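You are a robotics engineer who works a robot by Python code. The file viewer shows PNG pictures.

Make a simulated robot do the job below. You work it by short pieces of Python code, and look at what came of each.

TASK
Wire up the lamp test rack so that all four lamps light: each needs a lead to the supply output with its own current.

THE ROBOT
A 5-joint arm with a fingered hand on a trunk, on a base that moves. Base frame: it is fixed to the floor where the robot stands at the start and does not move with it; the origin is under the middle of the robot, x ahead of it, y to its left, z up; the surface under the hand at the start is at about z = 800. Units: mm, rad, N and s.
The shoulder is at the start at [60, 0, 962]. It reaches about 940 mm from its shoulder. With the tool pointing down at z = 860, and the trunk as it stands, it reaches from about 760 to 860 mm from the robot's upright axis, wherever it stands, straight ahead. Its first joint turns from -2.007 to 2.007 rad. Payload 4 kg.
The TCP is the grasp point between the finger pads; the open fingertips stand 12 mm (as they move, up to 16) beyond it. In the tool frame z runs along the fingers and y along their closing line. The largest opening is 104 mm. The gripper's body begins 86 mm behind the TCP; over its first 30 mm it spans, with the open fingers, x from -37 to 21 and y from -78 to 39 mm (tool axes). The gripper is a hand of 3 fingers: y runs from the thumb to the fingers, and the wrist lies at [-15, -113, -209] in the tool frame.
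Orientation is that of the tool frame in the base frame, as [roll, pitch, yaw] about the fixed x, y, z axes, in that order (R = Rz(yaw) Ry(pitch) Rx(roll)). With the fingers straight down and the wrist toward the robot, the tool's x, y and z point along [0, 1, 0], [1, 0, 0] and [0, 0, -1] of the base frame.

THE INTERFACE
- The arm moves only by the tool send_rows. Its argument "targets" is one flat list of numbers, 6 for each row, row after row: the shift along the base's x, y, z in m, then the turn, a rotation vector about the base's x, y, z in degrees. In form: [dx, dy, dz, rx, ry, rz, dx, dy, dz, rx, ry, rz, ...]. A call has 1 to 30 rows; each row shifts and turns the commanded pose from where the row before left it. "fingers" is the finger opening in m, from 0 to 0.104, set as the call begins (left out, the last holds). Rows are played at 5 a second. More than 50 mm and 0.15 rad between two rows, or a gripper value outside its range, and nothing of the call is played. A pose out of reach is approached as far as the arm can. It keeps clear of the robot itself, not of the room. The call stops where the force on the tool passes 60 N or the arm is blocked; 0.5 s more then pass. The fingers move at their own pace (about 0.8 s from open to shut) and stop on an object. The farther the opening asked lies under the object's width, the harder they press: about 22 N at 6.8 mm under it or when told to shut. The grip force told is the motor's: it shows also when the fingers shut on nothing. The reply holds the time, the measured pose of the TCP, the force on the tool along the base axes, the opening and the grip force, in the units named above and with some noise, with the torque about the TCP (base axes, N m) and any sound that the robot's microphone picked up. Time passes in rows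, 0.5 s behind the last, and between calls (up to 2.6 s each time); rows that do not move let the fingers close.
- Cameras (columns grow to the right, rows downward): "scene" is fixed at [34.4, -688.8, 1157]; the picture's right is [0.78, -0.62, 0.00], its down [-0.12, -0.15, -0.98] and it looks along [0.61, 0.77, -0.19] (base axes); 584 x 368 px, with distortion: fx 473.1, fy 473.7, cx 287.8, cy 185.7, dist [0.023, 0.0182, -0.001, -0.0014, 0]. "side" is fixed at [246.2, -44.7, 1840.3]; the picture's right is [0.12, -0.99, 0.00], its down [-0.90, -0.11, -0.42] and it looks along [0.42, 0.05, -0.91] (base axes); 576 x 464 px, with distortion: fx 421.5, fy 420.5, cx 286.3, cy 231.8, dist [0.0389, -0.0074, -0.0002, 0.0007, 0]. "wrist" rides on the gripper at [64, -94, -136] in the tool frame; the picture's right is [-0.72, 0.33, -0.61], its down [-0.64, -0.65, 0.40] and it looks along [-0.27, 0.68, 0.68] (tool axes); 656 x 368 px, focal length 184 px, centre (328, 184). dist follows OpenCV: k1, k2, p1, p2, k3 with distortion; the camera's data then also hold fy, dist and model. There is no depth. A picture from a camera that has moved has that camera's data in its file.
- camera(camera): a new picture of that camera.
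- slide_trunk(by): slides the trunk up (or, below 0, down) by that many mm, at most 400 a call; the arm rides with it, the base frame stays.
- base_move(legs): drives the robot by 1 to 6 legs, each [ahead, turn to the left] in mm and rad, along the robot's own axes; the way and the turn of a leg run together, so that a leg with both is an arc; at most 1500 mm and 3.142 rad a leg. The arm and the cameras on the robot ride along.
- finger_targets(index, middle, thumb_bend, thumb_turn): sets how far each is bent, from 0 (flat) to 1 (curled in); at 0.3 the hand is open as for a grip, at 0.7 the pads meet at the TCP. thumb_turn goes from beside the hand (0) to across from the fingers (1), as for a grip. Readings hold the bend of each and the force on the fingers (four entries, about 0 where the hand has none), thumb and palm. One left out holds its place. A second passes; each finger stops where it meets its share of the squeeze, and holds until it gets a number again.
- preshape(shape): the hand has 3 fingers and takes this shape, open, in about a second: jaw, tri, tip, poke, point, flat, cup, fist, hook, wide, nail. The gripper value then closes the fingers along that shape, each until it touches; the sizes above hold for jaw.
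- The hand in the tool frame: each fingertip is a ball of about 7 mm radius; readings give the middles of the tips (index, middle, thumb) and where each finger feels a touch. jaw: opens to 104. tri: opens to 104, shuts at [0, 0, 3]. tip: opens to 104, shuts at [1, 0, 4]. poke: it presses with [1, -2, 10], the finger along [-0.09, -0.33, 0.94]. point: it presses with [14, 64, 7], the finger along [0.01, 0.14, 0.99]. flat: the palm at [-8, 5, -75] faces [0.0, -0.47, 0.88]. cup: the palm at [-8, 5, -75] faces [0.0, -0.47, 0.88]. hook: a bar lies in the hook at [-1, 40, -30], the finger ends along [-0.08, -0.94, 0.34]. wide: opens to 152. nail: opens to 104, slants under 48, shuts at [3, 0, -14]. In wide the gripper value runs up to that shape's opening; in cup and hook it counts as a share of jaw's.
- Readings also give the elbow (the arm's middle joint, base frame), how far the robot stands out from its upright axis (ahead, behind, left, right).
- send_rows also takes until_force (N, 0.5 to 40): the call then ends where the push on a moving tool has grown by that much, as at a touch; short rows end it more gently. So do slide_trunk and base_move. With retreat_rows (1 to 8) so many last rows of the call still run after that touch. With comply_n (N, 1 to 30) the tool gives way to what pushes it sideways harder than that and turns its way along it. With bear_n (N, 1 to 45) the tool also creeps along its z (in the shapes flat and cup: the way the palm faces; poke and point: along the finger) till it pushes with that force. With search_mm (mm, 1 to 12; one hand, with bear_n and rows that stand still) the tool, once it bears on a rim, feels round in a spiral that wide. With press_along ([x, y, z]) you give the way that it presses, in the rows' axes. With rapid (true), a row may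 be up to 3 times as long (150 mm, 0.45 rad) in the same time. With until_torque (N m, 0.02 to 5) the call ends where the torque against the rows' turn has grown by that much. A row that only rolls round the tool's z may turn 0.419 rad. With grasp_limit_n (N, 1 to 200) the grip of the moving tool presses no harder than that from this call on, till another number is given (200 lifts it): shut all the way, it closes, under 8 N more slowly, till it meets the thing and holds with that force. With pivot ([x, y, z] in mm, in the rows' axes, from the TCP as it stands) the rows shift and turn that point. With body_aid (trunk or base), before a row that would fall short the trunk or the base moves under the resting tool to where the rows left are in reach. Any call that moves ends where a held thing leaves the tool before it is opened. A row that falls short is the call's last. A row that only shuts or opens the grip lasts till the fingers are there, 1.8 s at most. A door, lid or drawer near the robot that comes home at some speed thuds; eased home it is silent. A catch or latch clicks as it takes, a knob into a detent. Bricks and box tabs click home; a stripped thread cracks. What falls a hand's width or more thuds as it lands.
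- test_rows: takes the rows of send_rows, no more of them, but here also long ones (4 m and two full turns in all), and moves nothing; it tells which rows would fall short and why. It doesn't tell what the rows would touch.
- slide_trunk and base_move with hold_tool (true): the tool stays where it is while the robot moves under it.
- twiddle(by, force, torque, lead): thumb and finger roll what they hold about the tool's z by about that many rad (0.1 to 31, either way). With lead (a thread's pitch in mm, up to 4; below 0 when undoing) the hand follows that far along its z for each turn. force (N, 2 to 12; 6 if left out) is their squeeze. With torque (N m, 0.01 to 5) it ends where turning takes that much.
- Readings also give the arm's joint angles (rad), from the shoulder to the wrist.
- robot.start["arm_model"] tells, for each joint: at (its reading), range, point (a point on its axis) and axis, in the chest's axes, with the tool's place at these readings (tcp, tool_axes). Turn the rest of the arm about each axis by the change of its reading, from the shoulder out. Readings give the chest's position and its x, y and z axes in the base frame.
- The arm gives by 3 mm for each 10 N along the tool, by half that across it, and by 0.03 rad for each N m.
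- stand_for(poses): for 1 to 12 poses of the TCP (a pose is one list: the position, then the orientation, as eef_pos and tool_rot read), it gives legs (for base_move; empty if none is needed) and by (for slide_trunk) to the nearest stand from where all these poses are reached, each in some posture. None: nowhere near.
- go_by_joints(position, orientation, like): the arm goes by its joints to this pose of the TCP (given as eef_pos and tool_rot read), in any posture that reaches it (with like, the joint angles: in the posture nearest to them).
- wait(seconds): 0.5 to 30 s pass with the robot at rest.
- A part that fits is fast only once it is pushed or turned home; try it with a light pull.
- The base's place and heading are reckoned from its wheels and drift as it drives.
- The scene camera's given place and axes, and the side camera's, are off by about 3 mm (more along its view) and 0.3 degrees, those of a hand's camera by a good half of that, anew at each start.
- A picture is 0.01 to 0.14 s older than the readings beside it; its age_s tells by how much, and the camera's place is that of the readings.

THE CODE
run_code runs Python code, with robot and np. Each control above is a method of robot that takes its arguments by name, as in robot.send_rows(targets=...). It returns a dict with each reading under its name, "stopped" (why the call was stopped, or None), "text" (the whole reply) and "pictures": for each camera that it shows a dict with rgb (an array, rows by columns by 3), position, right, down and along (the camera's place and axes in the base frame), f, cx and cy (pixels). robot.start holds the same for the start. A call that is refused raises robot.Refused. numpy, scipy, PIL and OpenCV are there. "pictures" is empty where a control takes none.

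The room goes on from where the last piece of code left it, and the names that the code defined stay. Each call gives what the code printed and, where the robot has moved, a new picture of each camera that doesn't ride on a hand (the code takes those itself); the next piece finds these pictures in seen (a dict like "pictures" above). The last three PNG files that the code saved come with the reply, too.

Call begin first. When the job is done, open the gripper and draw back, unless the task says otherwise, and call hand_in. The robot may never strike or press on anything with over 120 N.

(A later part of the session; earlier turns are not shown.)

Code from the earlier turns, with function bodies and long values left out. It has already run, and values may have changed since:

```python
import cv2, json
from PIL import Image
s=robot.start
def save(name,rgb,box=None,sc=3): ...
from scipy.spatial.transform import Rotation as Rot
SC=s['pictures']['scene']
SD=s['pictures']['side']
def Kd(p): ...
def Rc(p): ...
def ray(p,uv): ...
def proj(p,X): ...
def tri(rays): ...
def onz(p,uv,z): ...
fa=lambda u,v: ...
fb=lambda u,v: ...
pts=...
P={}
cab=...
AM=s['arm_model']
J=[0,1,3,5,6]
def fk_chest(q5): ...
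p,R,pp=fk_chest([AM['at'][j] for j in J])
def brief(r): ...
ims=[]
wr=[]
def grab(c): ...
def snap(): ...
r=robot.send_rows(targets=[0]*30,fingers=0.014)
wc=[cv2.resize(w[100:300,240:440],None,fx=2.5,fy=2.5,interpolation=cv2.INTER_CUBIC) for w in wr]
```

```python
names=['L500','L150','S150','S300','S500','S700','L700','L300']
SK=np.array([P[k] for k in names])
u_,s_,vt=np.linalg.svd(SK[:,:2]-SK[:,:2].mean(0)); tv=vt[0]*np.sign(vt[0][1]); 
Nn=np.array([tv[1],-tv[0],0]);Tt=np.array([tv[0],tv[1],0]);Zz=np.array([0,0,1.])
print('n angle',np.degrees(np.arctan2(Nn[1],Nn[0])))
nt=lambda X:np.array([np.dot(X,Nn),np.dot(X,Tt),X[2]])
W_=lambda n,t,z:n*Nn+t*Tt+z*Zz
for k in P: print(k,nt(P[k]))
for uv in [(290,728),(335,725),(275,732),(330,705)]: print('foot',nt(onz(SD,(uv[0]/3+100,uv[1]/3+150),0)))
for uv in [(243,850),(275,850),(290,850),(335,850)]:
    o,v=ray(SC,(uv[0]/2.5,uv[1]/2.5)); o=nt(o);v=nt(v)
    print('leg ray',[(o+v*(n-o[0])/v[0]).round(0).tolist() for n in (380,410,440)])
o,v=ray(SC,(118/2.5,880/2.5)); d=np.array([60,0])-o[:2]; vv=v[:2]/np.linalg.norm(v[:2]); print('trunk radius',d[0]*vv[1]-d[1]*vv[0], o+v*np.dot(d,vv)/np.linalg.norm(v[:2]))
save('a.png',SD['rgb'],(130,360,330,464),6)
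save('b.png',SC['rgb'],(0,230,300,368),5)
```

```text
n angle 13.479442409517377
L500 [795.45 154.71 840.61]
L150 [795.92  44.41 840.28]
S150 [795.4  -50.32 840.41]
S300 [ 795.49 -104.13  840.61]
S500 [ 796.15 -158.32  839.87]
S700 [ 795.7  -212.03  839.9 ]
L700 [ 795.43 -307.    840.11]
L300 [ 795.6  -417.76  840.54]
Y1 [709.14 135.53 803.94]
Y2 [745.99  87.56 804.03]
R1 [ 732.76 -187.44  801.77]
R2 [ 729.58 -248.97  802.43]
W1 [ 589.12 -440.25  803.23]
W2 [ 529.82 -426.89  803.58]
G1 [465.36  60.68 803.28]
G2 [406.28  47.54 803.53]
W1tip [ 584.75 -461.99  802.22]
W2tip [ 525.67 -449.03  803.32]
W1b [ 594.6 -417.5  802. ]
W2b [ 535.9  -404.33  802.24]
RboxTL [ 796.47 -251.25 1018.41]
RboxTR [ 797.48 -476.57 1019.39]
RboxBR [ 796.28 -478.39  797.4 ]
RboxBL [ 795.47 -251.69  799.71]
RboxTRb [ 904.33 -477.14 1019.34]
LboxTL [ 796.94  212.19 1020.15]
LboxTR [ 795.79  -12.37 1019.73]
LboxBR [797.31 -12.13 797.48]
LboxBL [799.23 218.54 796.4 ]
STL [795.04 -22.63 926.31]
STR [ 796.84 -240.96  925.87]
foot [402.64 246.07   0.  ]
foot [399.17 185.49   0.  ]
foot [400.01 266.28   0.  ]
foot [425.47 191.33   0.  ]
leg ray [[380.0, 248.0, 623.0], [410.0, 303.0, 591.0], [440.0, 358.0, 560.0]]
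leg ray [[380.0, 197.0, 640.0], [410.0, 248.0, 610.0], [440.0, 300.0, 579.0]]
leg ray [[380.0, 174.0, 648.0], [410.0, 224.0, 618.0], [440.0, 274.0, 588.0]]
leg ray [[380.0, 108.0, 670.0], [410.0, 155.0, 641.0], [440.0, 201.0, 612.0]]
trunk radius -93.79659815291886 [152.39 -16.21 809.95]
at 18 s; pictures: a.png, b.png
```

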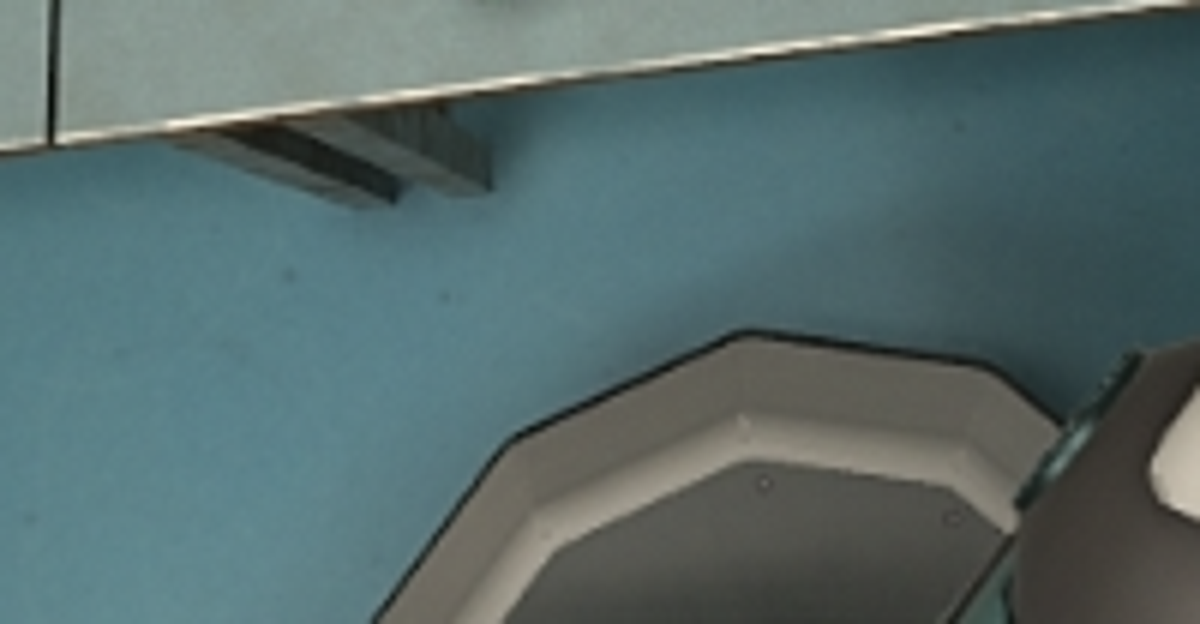

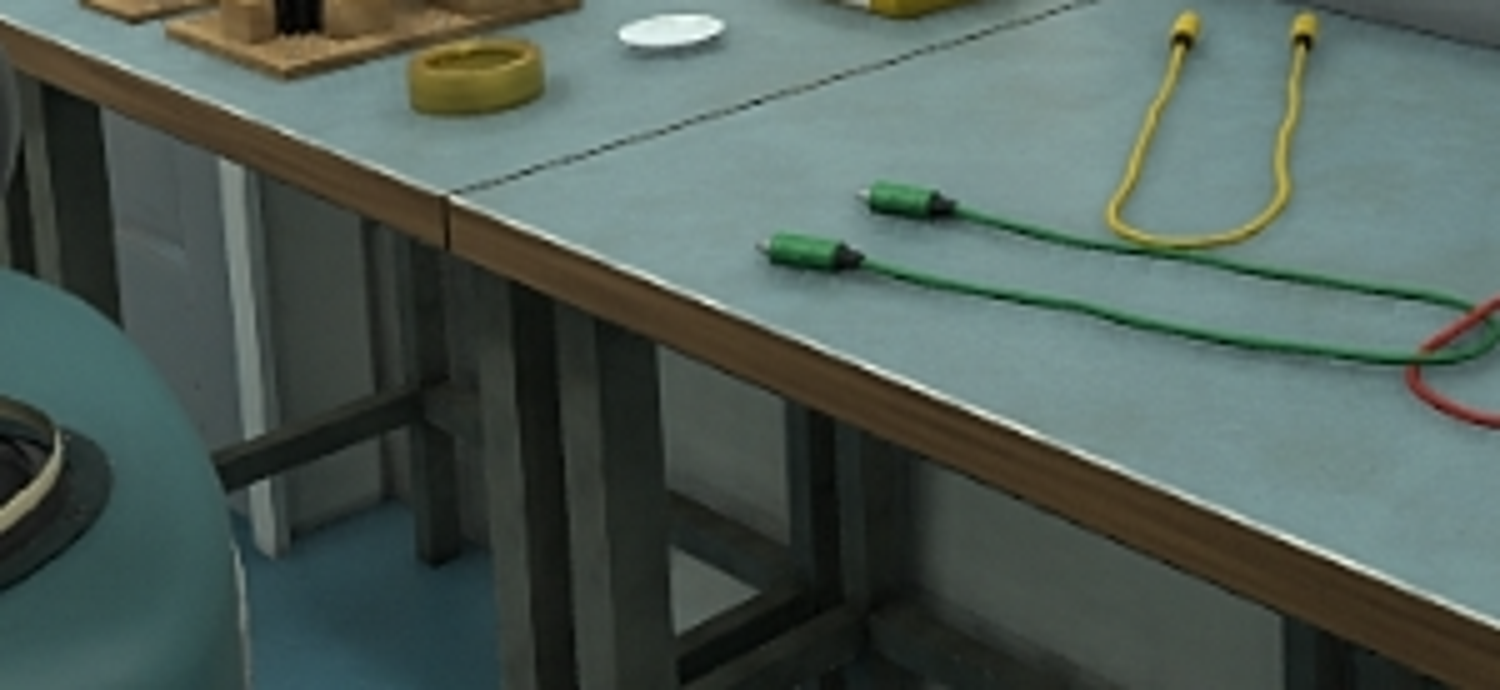

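```python
from scipy.optimize import least_squares
R0=fk_chest([0,0,0,0,0])[1]; U,_,Vt=np.linalg.svd(R0); R0=U@Vt
wv=np.array([-15.08,-113.54,-209.22]); av=R0.T@np.array([0,0,1.])
Rz=lambda a:Rot.from_rotvec([0,0,a]).as_matrix()
Ry=lambda a:Rot.from_rotvec([0,a,0]).as_matrix()
D=np.radians
last=r
def upd(x):
    global last
    last=x; return x
def cur(x=None):
    x=x or last
    return np.array(x['eef_pos'],float),Rot.from_euler('xyz',x['tool_rot']).as_matrix()
def stand(x=None):
    x=x or last
    ax=np.array(x['chest axes']); h=np.arctan2(ax[0][1],ax[0][0]); c=np.array(x['chest position'],float)
    return c+60*np.array([np.cos(h),np.sin(h),0]),h
def poseR(Pp,th,ro,st=None):
    S,h=st or stand(); az=np.arctan2(Pp[1]-S[1],Pp[0]-S[0])
    for i in range(30):
        R=Rz(az)@Ry(th)@Rz(ro)@R0; Wp=Pp+R@wv-S
        rr=np.hypot(*(Pp-S)[:2]); lat=-np.sin(az)*Wp[0]+np.cos(az)*Wp[1]
        az+=lat/rr
        if abs(lat)<1e-4: break
    return R
def joints(Pp,R,st=None):
    S,h=st or stand(); Wp=Pp+R@wv-S; az=np.arctan2(Wp[1],Wp[0]); rr=np.hypot(*Wp[:2]); d=np.hypot(rr,Wp[2])
    L1,L2=341.4,356.6; c=(d*d-L1*L1-L2*L2)/(2*L1*L2); e=np.arccos(np.clip(c,-1,1))
    a1=np.arctan2(rr,Wp[2])-np.arctan2(L2*np.sin(e),L1+L2*np.cos(e))
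    q2=a1-0.1096; q4=e+0.1096+0.1050
    M=Rz(-az)@R@R0.T; th=np.arctan2(M[0,2],M[2,2])%(2*np.pi); M2=Ry(-th)@M; ro=np.arctan2(M2[1,0],M2[0,0])
    return np.array([h-az,q2,q4,th-q2-q4,ro]),d,th
def thro(x=None):
    q=(x or last)['joint angles']; return q[1]+q[3]+q[5],q[6]
def rows_to(Pt,th,ro,step=30,ang=0.1,nmin=1):
    P0,Ra=cur(); t0,r0=thro()
    Ra=poseR(P0,t0,r0)
    n=int(max(nmin,np.ceil(np.linalg.norm(Pt-P0)/step),np.ceil((abs(th-t0)+abs(ro-r0)+np.linalg.norm((Pt-P0)[:2])/500)/ang)))
    rows=[];pp,RR=P0,Ra
    for i in range(1,n+1):
        f=i/n; p=P0+(Pt-P0)*f; R=poseR(p,t0+(th-t0)*f,r0+(ro-r0)*f)
        rows.append(list((p-pp)/1000)+list(np.degrees(Rot.from_matrix(R@RR.T).as_rotvec()))); pp,RR=p,R
    return rows
def play(rows,**kw):
    for i in range(0,len(rows),30):
        x=upd(robot.send_rows(targets=[float(v) for row in rows[i:i+30] for v in row],**kw))
        if x['stopped']: print('STOP',x['stopped']);break
    return x
def go(Pt,th,ro,step=30,ang=0.1,settle=1,**kw):
    Pt=np.array(Pt,float); q,d,_=joints(Pt,poseR(Pt,th,ro))
    assert d<692 and abs(q[3])<2.0 and abs(q[4])<3.0 and q[2]<2.55 and q[1]>-0.3,(q,d)
    x=play(rows_to(Pt,th,ro,step,ang)+[[0]*6]*settle,**kw)
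    t1,r1=thro(); print('go err',cur()[0]-Pt,np.degrees([t1-th,r1-ro]),'F',x['contact_force'])
    return x
def solve_dir(Pp,pt,pw,th0,ro0,st=None):
    f=lambda x:poseR(Pp,x[0],x[1],st)@pt-pw
    o=least_squares(f,[th0,ro0]); assert o.cost<1e-8,o.cost
    return o.x
upd(robot.preshape(shape='tip')); upd(robot.send_rows(targets=[0]*12,fingers=0.034))
p0,Ra=cur(); print(joints(p0,Ra),last['joint angles'],np.degrees(Rot.from_matrix(poseR(p0,*thro())@Ra.T).as_rotvec()))
Pt=W_(620,-200,1000)
pt45=np.array([np.cos(D(45)),0,np.sin(D(45))])
th,ro=solve_dir(Pt,pt45,Rz(D(20))@Nn,D(125),D(-45)); print(np.degrees([th,ro]),joints(Pt,poseR(Pt,th,ro)))
print(robot.test_rows(targets=[float(v) for row in rows_to(Pt,th,ro) for v in row])['text'])
```

```text
(array([ 0.61,  0.35,  1.25,  0.9 , -0.01]), np.float64(607.2446068480576), np.float64(2.4954178227954915)) [0.611, 0.354, 0.0, 1.248, 0.0, 0.894, -0.009] [0.05 0.01 0.11]
[46.84 -8.87] (array([ 0.1 ,  0.72,  2.12, -2.02, -0.15]), np.float64(405.33733852279687), np.float64(0.8175969637211461))
every row is in reach
fingertips at the last pose, as now bent (base frame): [[650.0, -51.0, 1022.0], [601.0, -54.0, 990.0], [654.0, -57.0, 973.0]]
at 20 s; pictures: scene, side
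```

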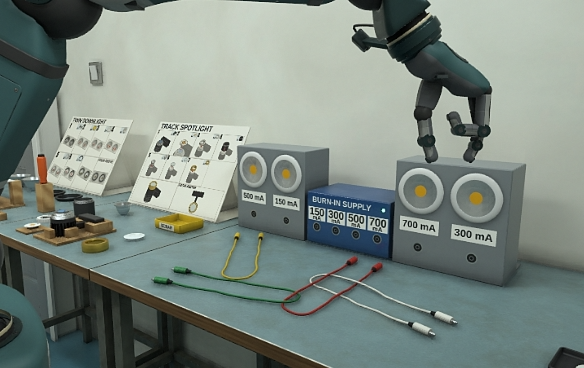

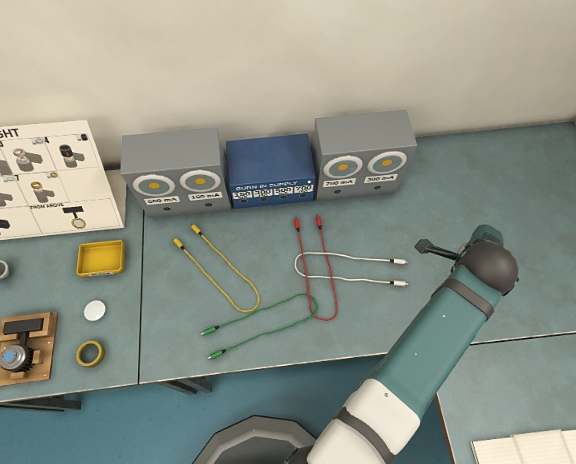

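```python
def solve_dir(Pp,pt,pw,st=None):
    Pp=np.array(Pp,float)
    f=lambda x:poseR(Pp,x[0],x[1],st)@pt-pw
    best=None
    for t0 in (D(140),D(200)):
        for r0 in (D(-120),D(-50),D(50),D(120)):
            o=least_squares(f,[t0,r0])
            if o.cost<1e-9:
                th=o.x[0]%(2*np.pi); ro=(o.x[1]+np.pi)%(2*np.pi)-np.pi
                if D(90)<th<D(270): return th,ro
    raise ValueError('no solution')
Pt=W_(640,-200,930)
th,ro=solve_dir(Pt,pt45,Rz(D(20))@Nn); print(np.degrees([th,ro]),joints(Pt,poseR(Pt,th,ro)))
go(W_(600,-200,1050),th,ro)
go(Pt,th,ro)
w=grab('wrist'); V1=w; save('a.png',w['rgb'],None,2.3)
def mark(name,p,pts,box=None,sc=3):
    im=Image.fromarray(p['rgb']); box=box or (0,0,im.width,im.height); box=[int(b) for b in box]
    im=im.crop(box); im=np.array(im.resize((int(im.width*sc),int(im.height*sc)),Image.BICUBIC))
    for X in pts:
        if np.dot(np.array(X)-p['position'],p['along'])<5: continue
        u=(proj(p,X)[0]-box[:2])*sc
        if np.abs(u).max()<5000: cv2.drawMarker(im,(int(round(u[0])),int(round(u[1]))),(255,0,255),cv2.MARKER_CROSS,9,1)
    if name: Image.fromarray(im).save(name)
    return im
mark('a.png',w,[P[k] for k in names+['R1','R2','W1','W2','G1','G2','Y1','Y2']],None,2.3);
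```

```text
[131.2   67.83] (array([0.14, 0.28, 1.96, 0.05, 1.18]), np.float64(448.63470215783866), np.float64(2.2898145306813515))
go err [ 0.31 -5.97 -2.9 ] [ 0.3  -0.22] F [-0.3, 1.0, 0.4]
go err [1.71 2.41 0.9 ] [-0.1   0.07] F [0.3, 0.1, 0.3]
at 26 s; pictures: scene, side, a.png
```

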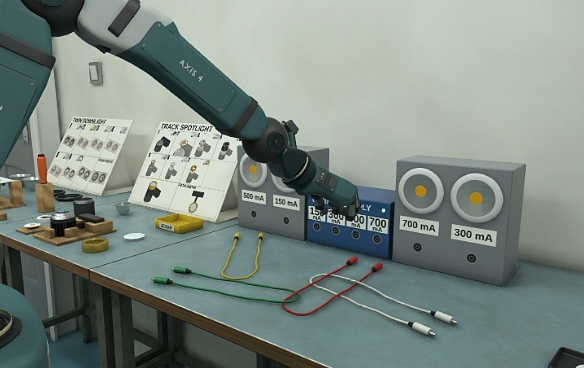

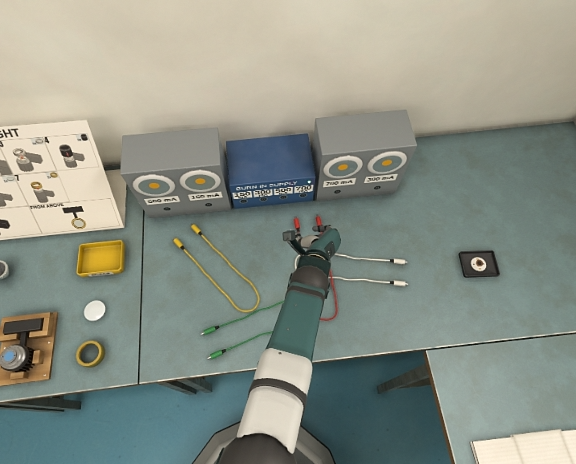

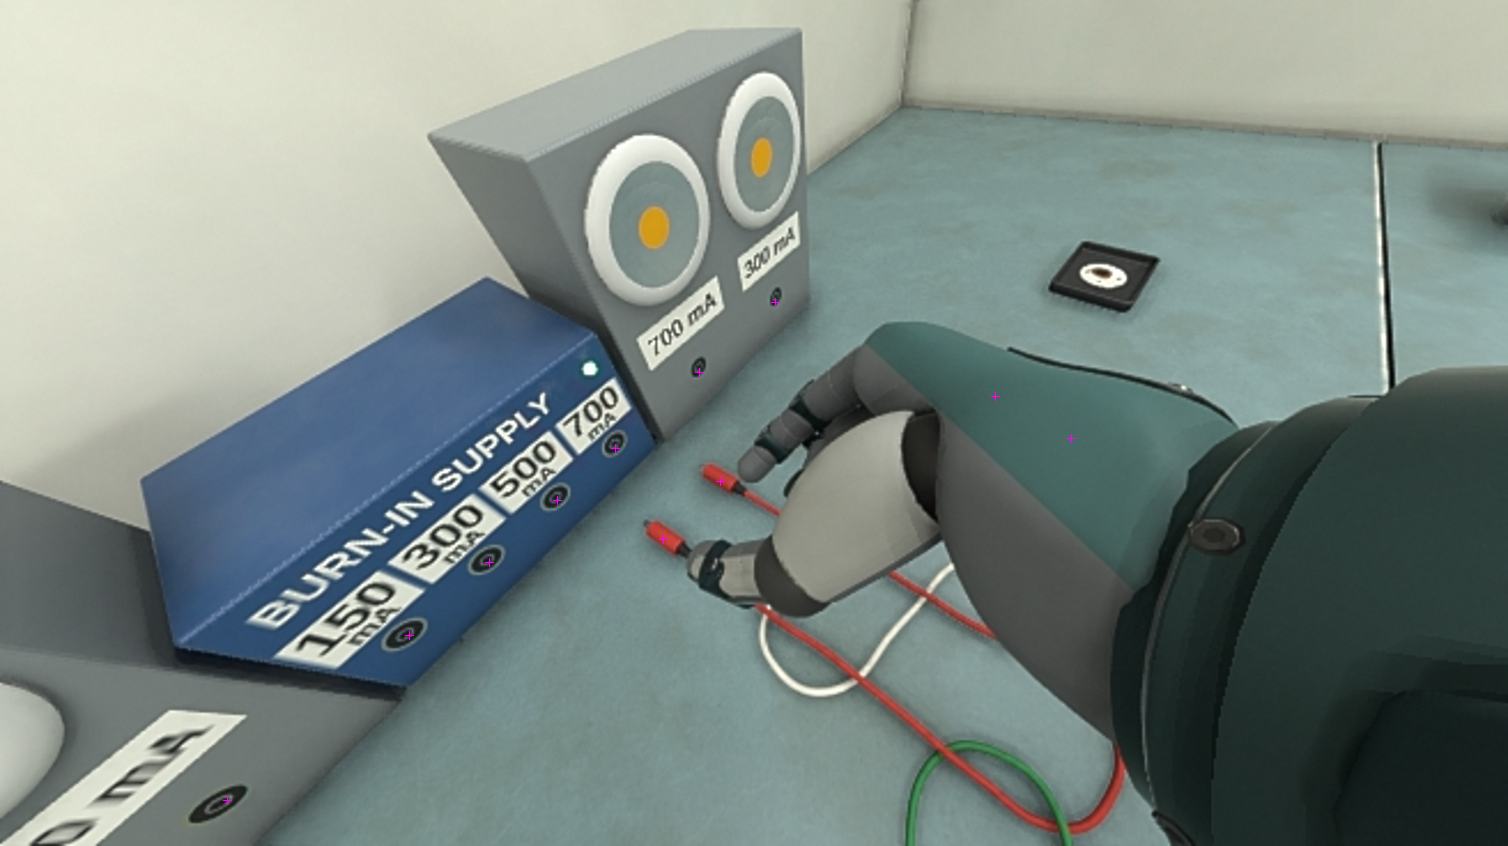

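```python
go(W_(520,-120,1150),D(150),D(30))
go(np.array([440,250,1150]),D(170),D(-20))
w=grab('wrist'); save('a.png',w['rgb'],None,2.3); print(w['along'],w['right'],w['position'])
go(np.array([440,250,1150]),D(170),D(-130))
w=grab('wrist'); 
mark('b.png',w,[W_(n,t,0) for n in (-300,0,300) for t in (300,600)],None,2.3);print(w['along'],w['right'],w['position'])
```

```text
go err [-2.15 -1.82  2.7 ] [0.06 0.02] F [-0.7, 0.4, -0.3]
go err [ 0.6  0.8 -2.1] [ 0.28 -0.28] F [0.1, -0.4, -0.6]
[ 0.43  0.04 -0.9 ] [0.9  0.04 0.43] [ 370.7  276.5 1309. ]
go err [1.2 2.4 0.4] [-0.    0.23] F [-0.1, -0.1, 0.1]
[ 0.05  0.39 -0.92] [-0.51  0.8   0.31] [ 398.8  172.9 1303.6]
at 38 s; pictures: scene, side, a.png, b.png
```

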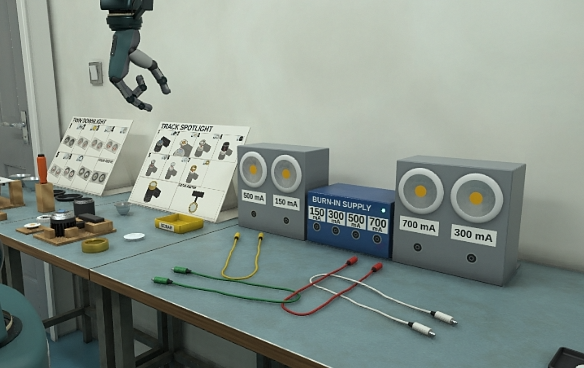

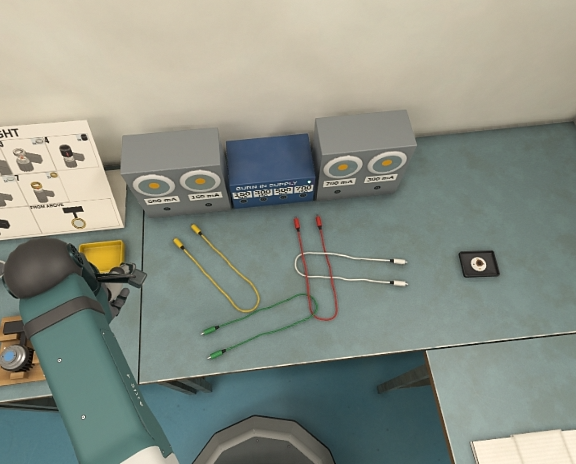

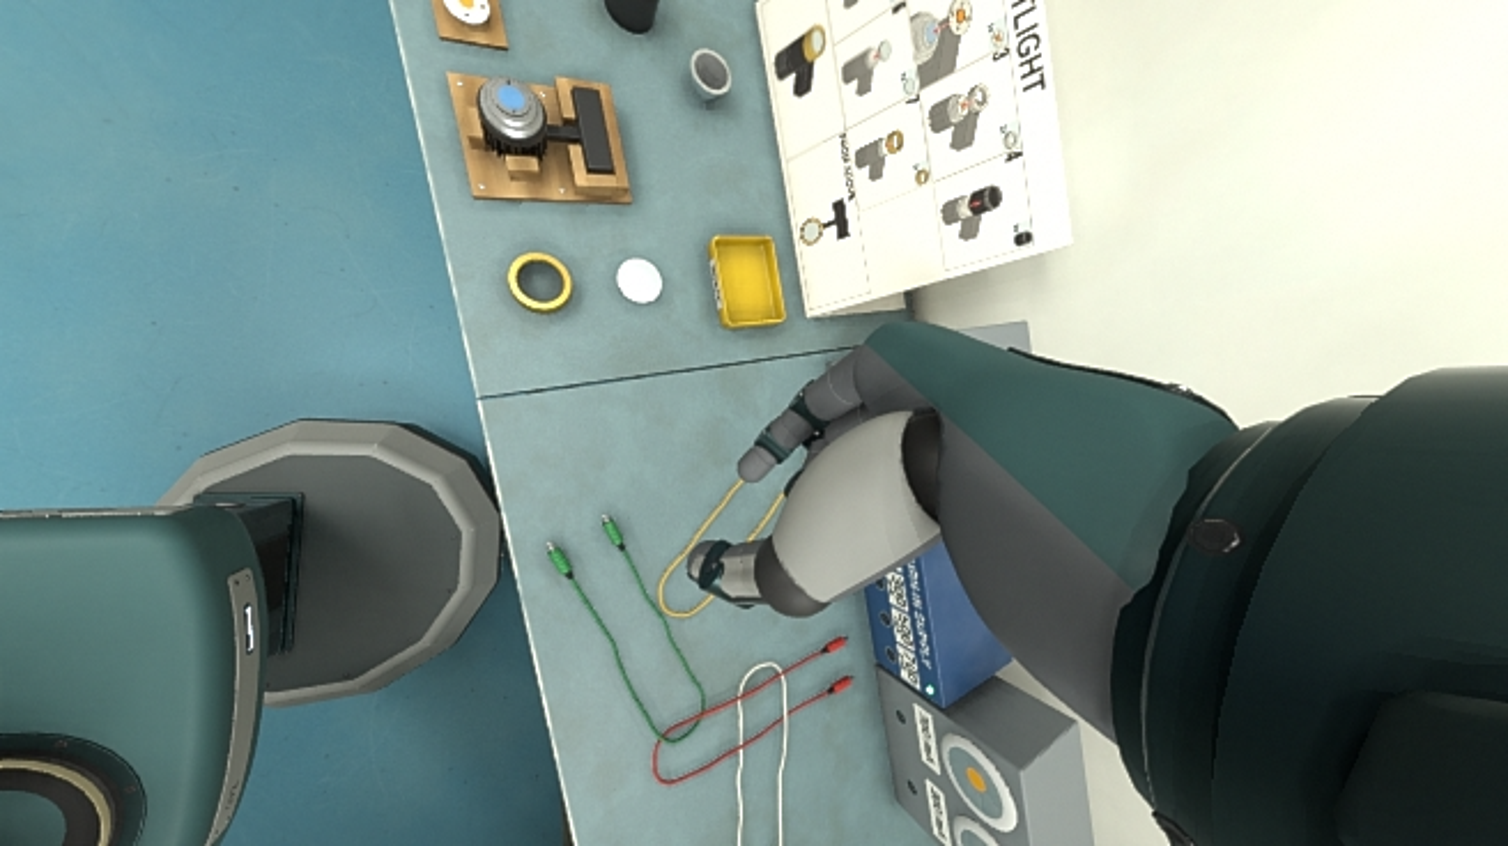

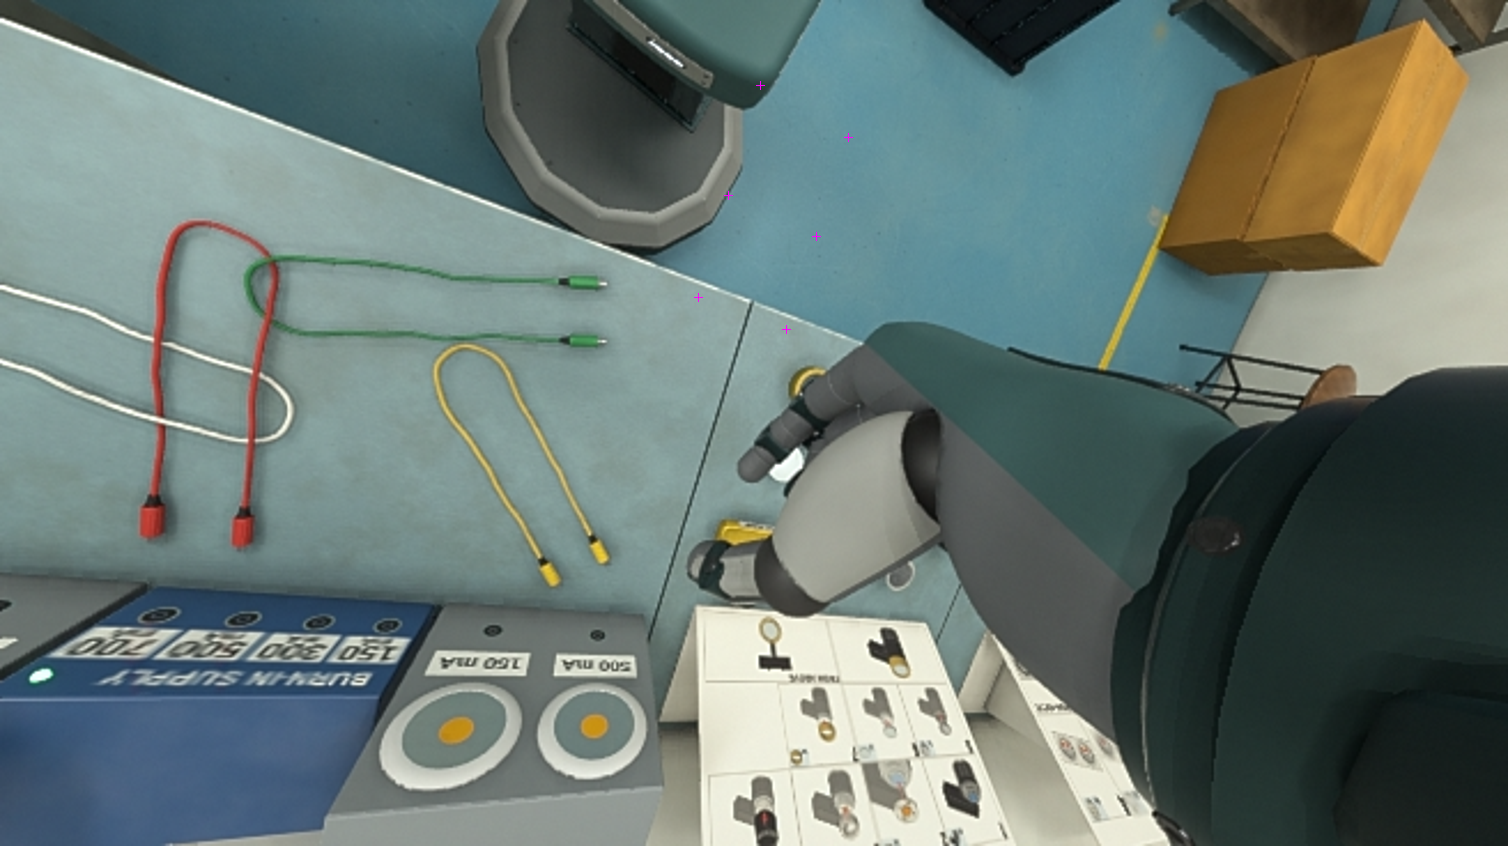

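```python
go(np.array([480,-60,1150]),D(150),D(30))
def base_to(n,t,hd,final=0):
    x,y,h=last['robot x, y, heading']; A=W_(n,t,0); d=A[:2]-[x,y]; b=np.arctan2(d[1],d[0]); hn=np.arctan2(Nn[1],Nn[0])+hd
    return [[0,float(b-h)],[float(np.hypot(*d)),0],[0,float(hn-b)]]
legs=base_to(30,275,D(-25)); print(legs)
upd(robot.base_move(legs=legs)); print(last['text'])
x,y,h=last['robot x, y, heading']; print(nt([x,y,0]),np.degrees(h)-13.48,nt(stand()[0]))
```

```text
go err [-2.  -0.8 -0.5] [0.   0.19] F [0.4, 0.3, 0.0]
[[0, 1.7000383562912247], [277.79885224455614, 0], [0, -1.900110017910771]]
time_s: 57.1
eef_pos: [421.0, 85.2, 1149.3]
tool_rot: [-2.959, -0.255, 0.603]
contact_force: [-0.1, 1.2, 0.2]
torque: [-0.01, 0.0, -0.02]
opening: 34.6
finger_force: 0.0
shape: tip
bend: [0.57, 0.93, 0.57, 1.0]
finger forces: [0.0, 0.1, 0.0, 0.0, 0.0, 0.0]
fingertips: [[0.4, 23.9, 4.0], [-9.4, -4.3, -47.0], [-0.2, -25.7, 2.9]]
joint angles: [0.216, -0.187, 0.0, 1.688, 0.0, 1.117, 0.525]
elbow: [13.1, 273.1, 1300.2]
trunk travel left (down, up): [-475.0, 515.0]
robot x, y, heading: [-20.7, 278.5, -0.285]
stands out: [524.0, 286.0, 326.0, 326.0]
chest position: [-22.1, 277.7, 962.5]
chest axes: [[0.9598, -0.2806, 0.0], [0.2806, 0.9598, -0.0001], [0.0001, 0.0001, 1.0]]
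[ 44.79 275.65   0.  ] -29.80929716122846 [ 95.32 245.41 962.5 ]
at 57 s; pictures: scene, side
```

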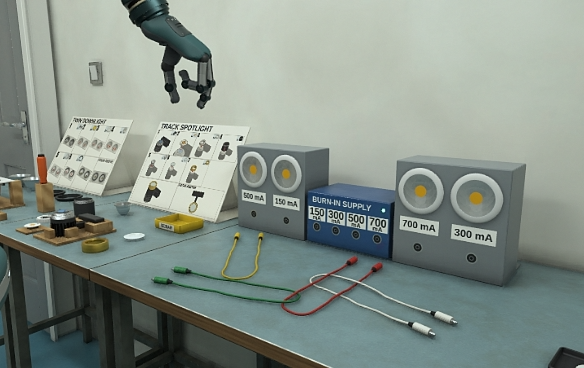

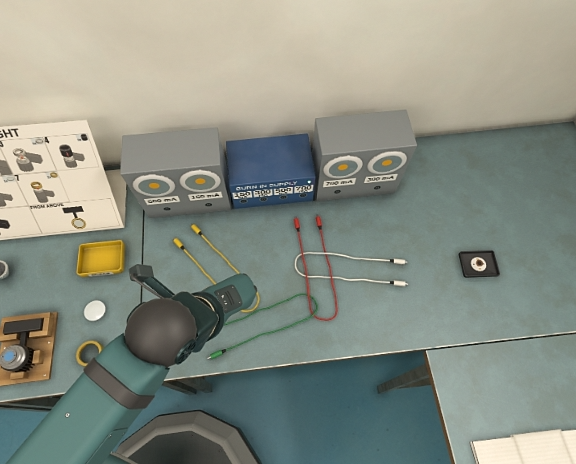

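```python
Pt=W_(630,60,950); th,ro=solve_dir(Pt,pt45,Rz(D(20))@Nn); print(np.degrees([th,ro]))
go(W_(600,60,1060),th,ro); go(Pt,th,ro)
w=grab('wrist'); V2=w
mark('a.png',w,[P[k] for k in names+['R1','R2','W1','W2','G1','G2','Y1','Y2']],None,2.3);
```

```text
[129.45  65.3 ]
go err [ 0.71 -1.71  0.8 ] [0.16 0.02] F [-0.7, -0.5, 0.0]
go err [-1.76  1.6  -2.4 ] [-0.07  0.02] F [-0.3, -0.1, -0.6]
at 63 s; pictures: scene, side, a.png
```

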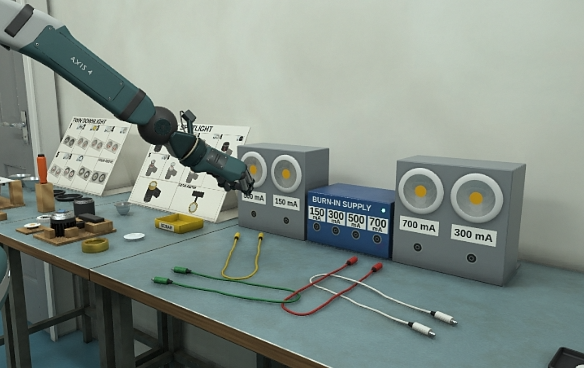

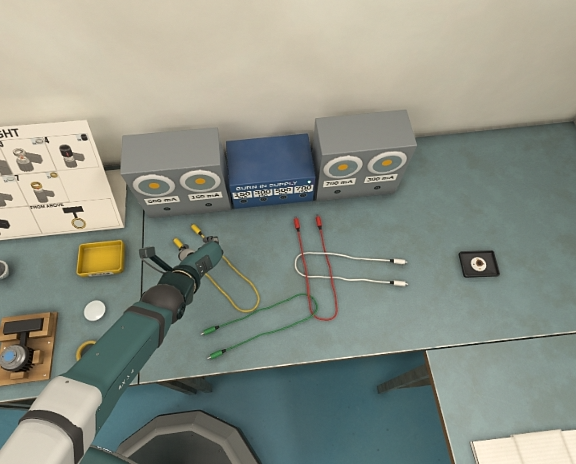

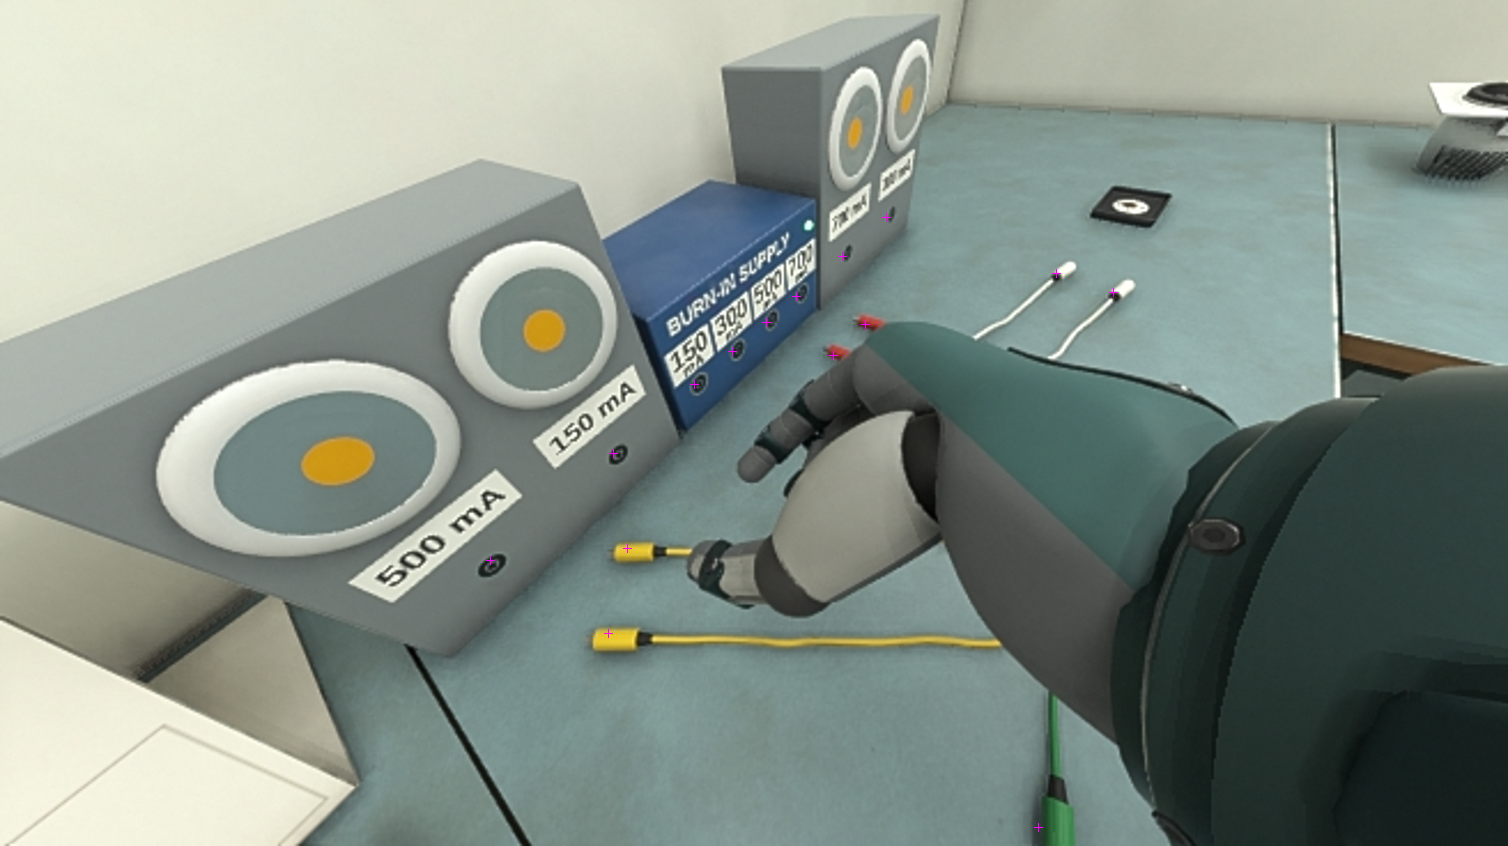

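```python
upd(robot.base_move(legs=[[25,0]])); x,y,h=last['robot x, y, heading']; print(nt([x,y,0]),np.degrees(h)-13.48,nt(stand()[0]))
def wview():
    x=robot.camera(camera='wrist'); p=x['pictures']['wrist']
    if 'eef_pos' in x: upd(x)
    p=dict(p); p['tcp'],p['R']=cur(); p['tips']=np.array(last['fingertips']); return p
views=[]
for (n,t,z,az,ph) in [(680,100,930,10,45),(720,130,880,0,45),(700,20,900,0,35),(700,-80,900,5,45),(700,-170,900,0,45),(640,-100,930,-25,30),(660,-200,900,-15,45)]:
    Pt=W_(n,t,z); th,ro=solve_dir(Pt,np.array([np.cos(D(ph)),0,np.sin(D(ph))]),Rz(D(az))@Nn)
    go(Pt,th,ro,settle=3); views.append(wview())
x=robot.camera(camera='wrist'); print(x.keys())
for v in views:
    print(v['R'].T@(v['position']-v['tcp']), (Rc(v)@v['R']).round(3).ravel())
Image.fromarray(np.vstack([np.hstack([mark(None,v,[],None,1.15) for v in views[i:i+2]]) for i in (0,2,4)])).save('a.png')
```

```text
[ 61.91 263.01   0.  ] -29.694705602202298 [116.75 233.57 961.  ]
go err [-1.66  0.25 -0.7 ] [0.   0.08] F [0.8, -0.1, 0.4]
go err [-0.26 -1.75  0.3 ] [ 0.31 -0.17] F [-0.5, -0.2, -0.3]
go err [1.04 2.28 1.5 ] [-0.44  0.16] F [0.6, -0.2, -0.6]
go err [-1.67 -0.67 -2.6 ] [ 0.22 -0.25] F [-0.2, 0.7, -0.5]
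go err [-1.64 -1.15  0.5 ] [0.17 0.14] F [0.4, 0.5, 0.7]
go err [3.32 2.86 0.4 ] [-0.25 -0.06] F [-0.4, -0.2, 0.3]
go err [ 1.46 -0.45  1.2 ] [-0.09  0.43] F [0.1, 0.1, -0.8]
dict_keys(['stopped', 'text', 'taken', 'pictures'])
[  64.9   -93.26 -136.73] [-0.72  0.33 -0.61 -0.64 -0.65  0.41 -0.27  0.68  0.68]
[  64.57  -94.16 -137.03] [-0.72  0.33 -0.61 -0.64 -0.65  0.4  -0.27  0.68  0.68]
[  63.45  -91.16 -137.38] [-0.72  0.33 -0.61 -0.64 -0.65  0.4  -0.27  0.68  0.68]
[  62.94  -92.88 -136.2 ] [-0.72  0.33 -0.61 -0.64 -0.65  0.41 -0.27  0.68  0.68]
[  64.39  -92.78 -137.58] [-0.72  0.33 -0.62 -0.64 -0.65  0.4  -0.27  0.68  0.68]
[  64.35  -93.61 -137.78] [-0.72  0.33 -0.61 -0.64 -0.65  0.4  -0.27  0.68  0.68]
[  64.06  -92.61 -137.03] [-0.72  0.33 -0.61 -0.64 -0.65  0.41 -0.27  0.69  0.68]
at 79 s; pictures: scene, side, a.png
```

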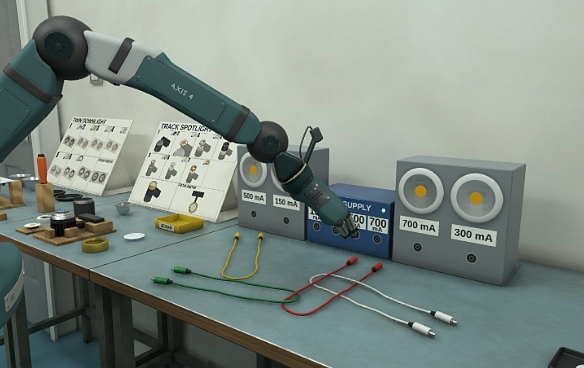

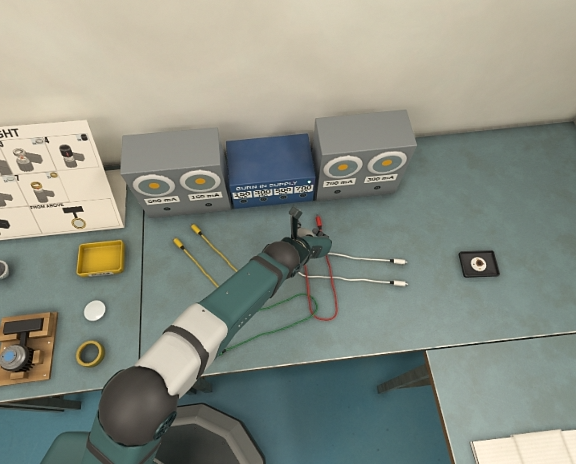

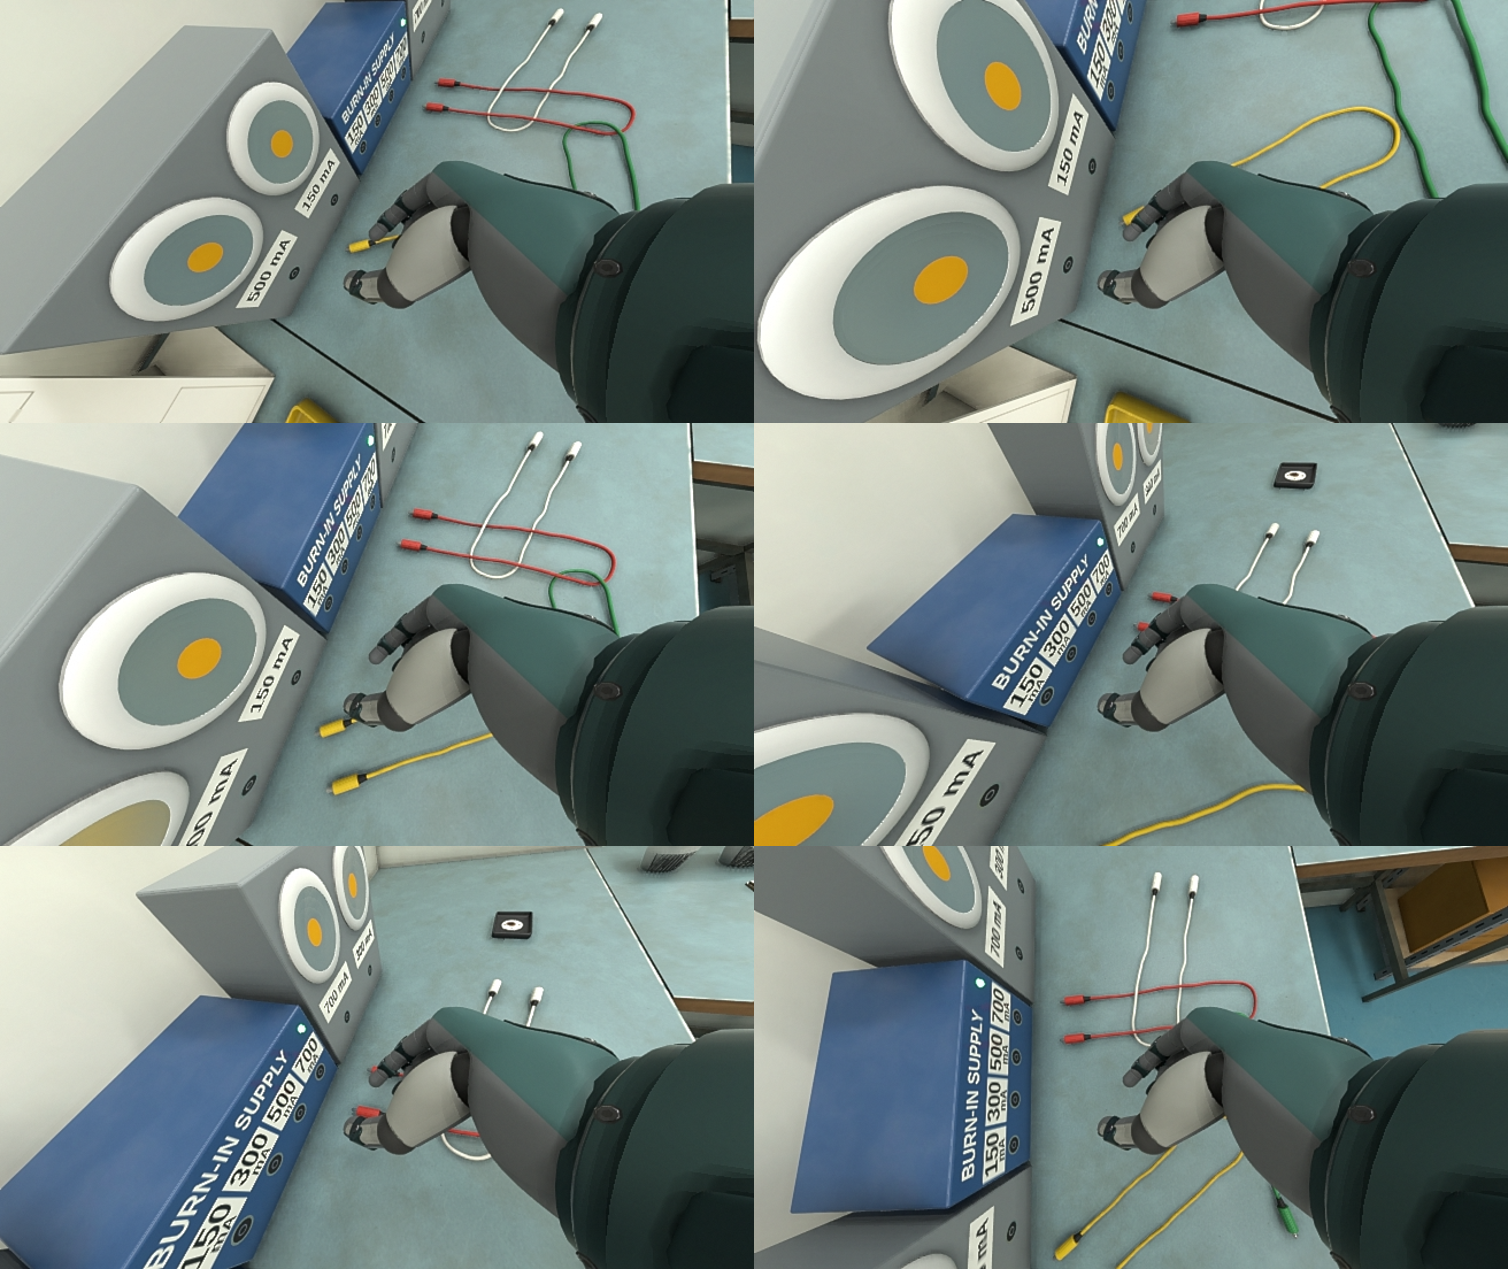

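```python
rs=[robot.wait(seconds=0.5) for i in range(6)]
print(np.array([x['eef_pos'] for x in rs]).std(0),np.array([x['tool_rot'] for x in rs]).std(0)*1000,np.array([x['contact_force'] for x in rs]).std(0),np.array([x['chest position'] for x in rs]).std(0))
ws=[grab('wrist') for i in range(5)]; print(np.array([x['position'] for x in ws]).std(0))
upd(rs[-1])
ST={'L500':154.5,'L150':44.2,'S150':-50.3,'S300':-104.3,'S500':-158.3,'S700':-212.3,'L700':-307.1,'L300':-417.6}
def rectify(p,C,e1,e2,half=24,res=0.25):
    g=np.arange(-half,half+1e-6,res); A,B=np.meshgrid(g,g)
    X=C+A[...,None]*e1+B[...,None]*e2
    uv=proj(p,X.reshape(-1,3)).reshape(A.shape+(2,)).astype(np.float32)-0.5
    return cv2.remap(p['rgb'],uv[...,0],uv[...,1],cv2.INTER_CUBIC,borderMode=cv2.BORDER_CONSTANT,borderValue=(255,255,255)),g
def find_sock(p,C,half=22):
    if np.dot(C-p['position'],p['along'])<30: return None
    u=proj(p,C)[0]
    if not(8<u[0]<648 and 8<u[1]<360): return None
    im,g=rectify(p,C,-Tt,-Zz,half)
    gr=im.max(2).astype(np.float32)
    k=np.arange(-11,11.01,0.25); rr=np.hypot(*np.meshgrid(k,k)); T=(rr>7.5).astype(np.float32); T=cv2.GaussianBlur(T,(0,0),3)
    m=cv2.matchTemplate(gr,T,cv2.TM_CCOEFF_NORMED); _,sc_,_,loc=cv2.minMaxLoc(m)
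    a=g[loc[0]+44];b=g[loc[1]+44]; X=C-Tt*a-Zz*b
    return X,proj(p,X)[0],sc_,im,(loc[0]+44,loc[1]+44)
obs=[];tiles=[]
for i,v in enumerate(views):
    row=[]
    for k in names:
        C=W_(793,ST[k]-3,841); f=find_sock(v,C)
        if f is None or np.linalg.norm(C-v['position'])>420: row.append(np.zeros((177,177,3),np.uint8));continue
        im=f[3].copy(); cv2.drawMarker(im,f[4],(255,0,255),cv2.MARKER_CROSS,8,1); cv2.putText(im,'%.2f'%f[2],(2,170),0,0.5,(255,255,0)); row.append(im)
        obs.append((i,k,f[1],f[2]))
    tiles.append(np.hstack(row))
Image.fromarray(np.vstack(tiles)).save('a.png')
```

```text
[0.   0.   0.05] [0. 0. 0.] [0.34 0.45 0.37] [0. 0. 0.]
[0. 0. 0.]
at 82 s; pictures: scene, side, a.png
```

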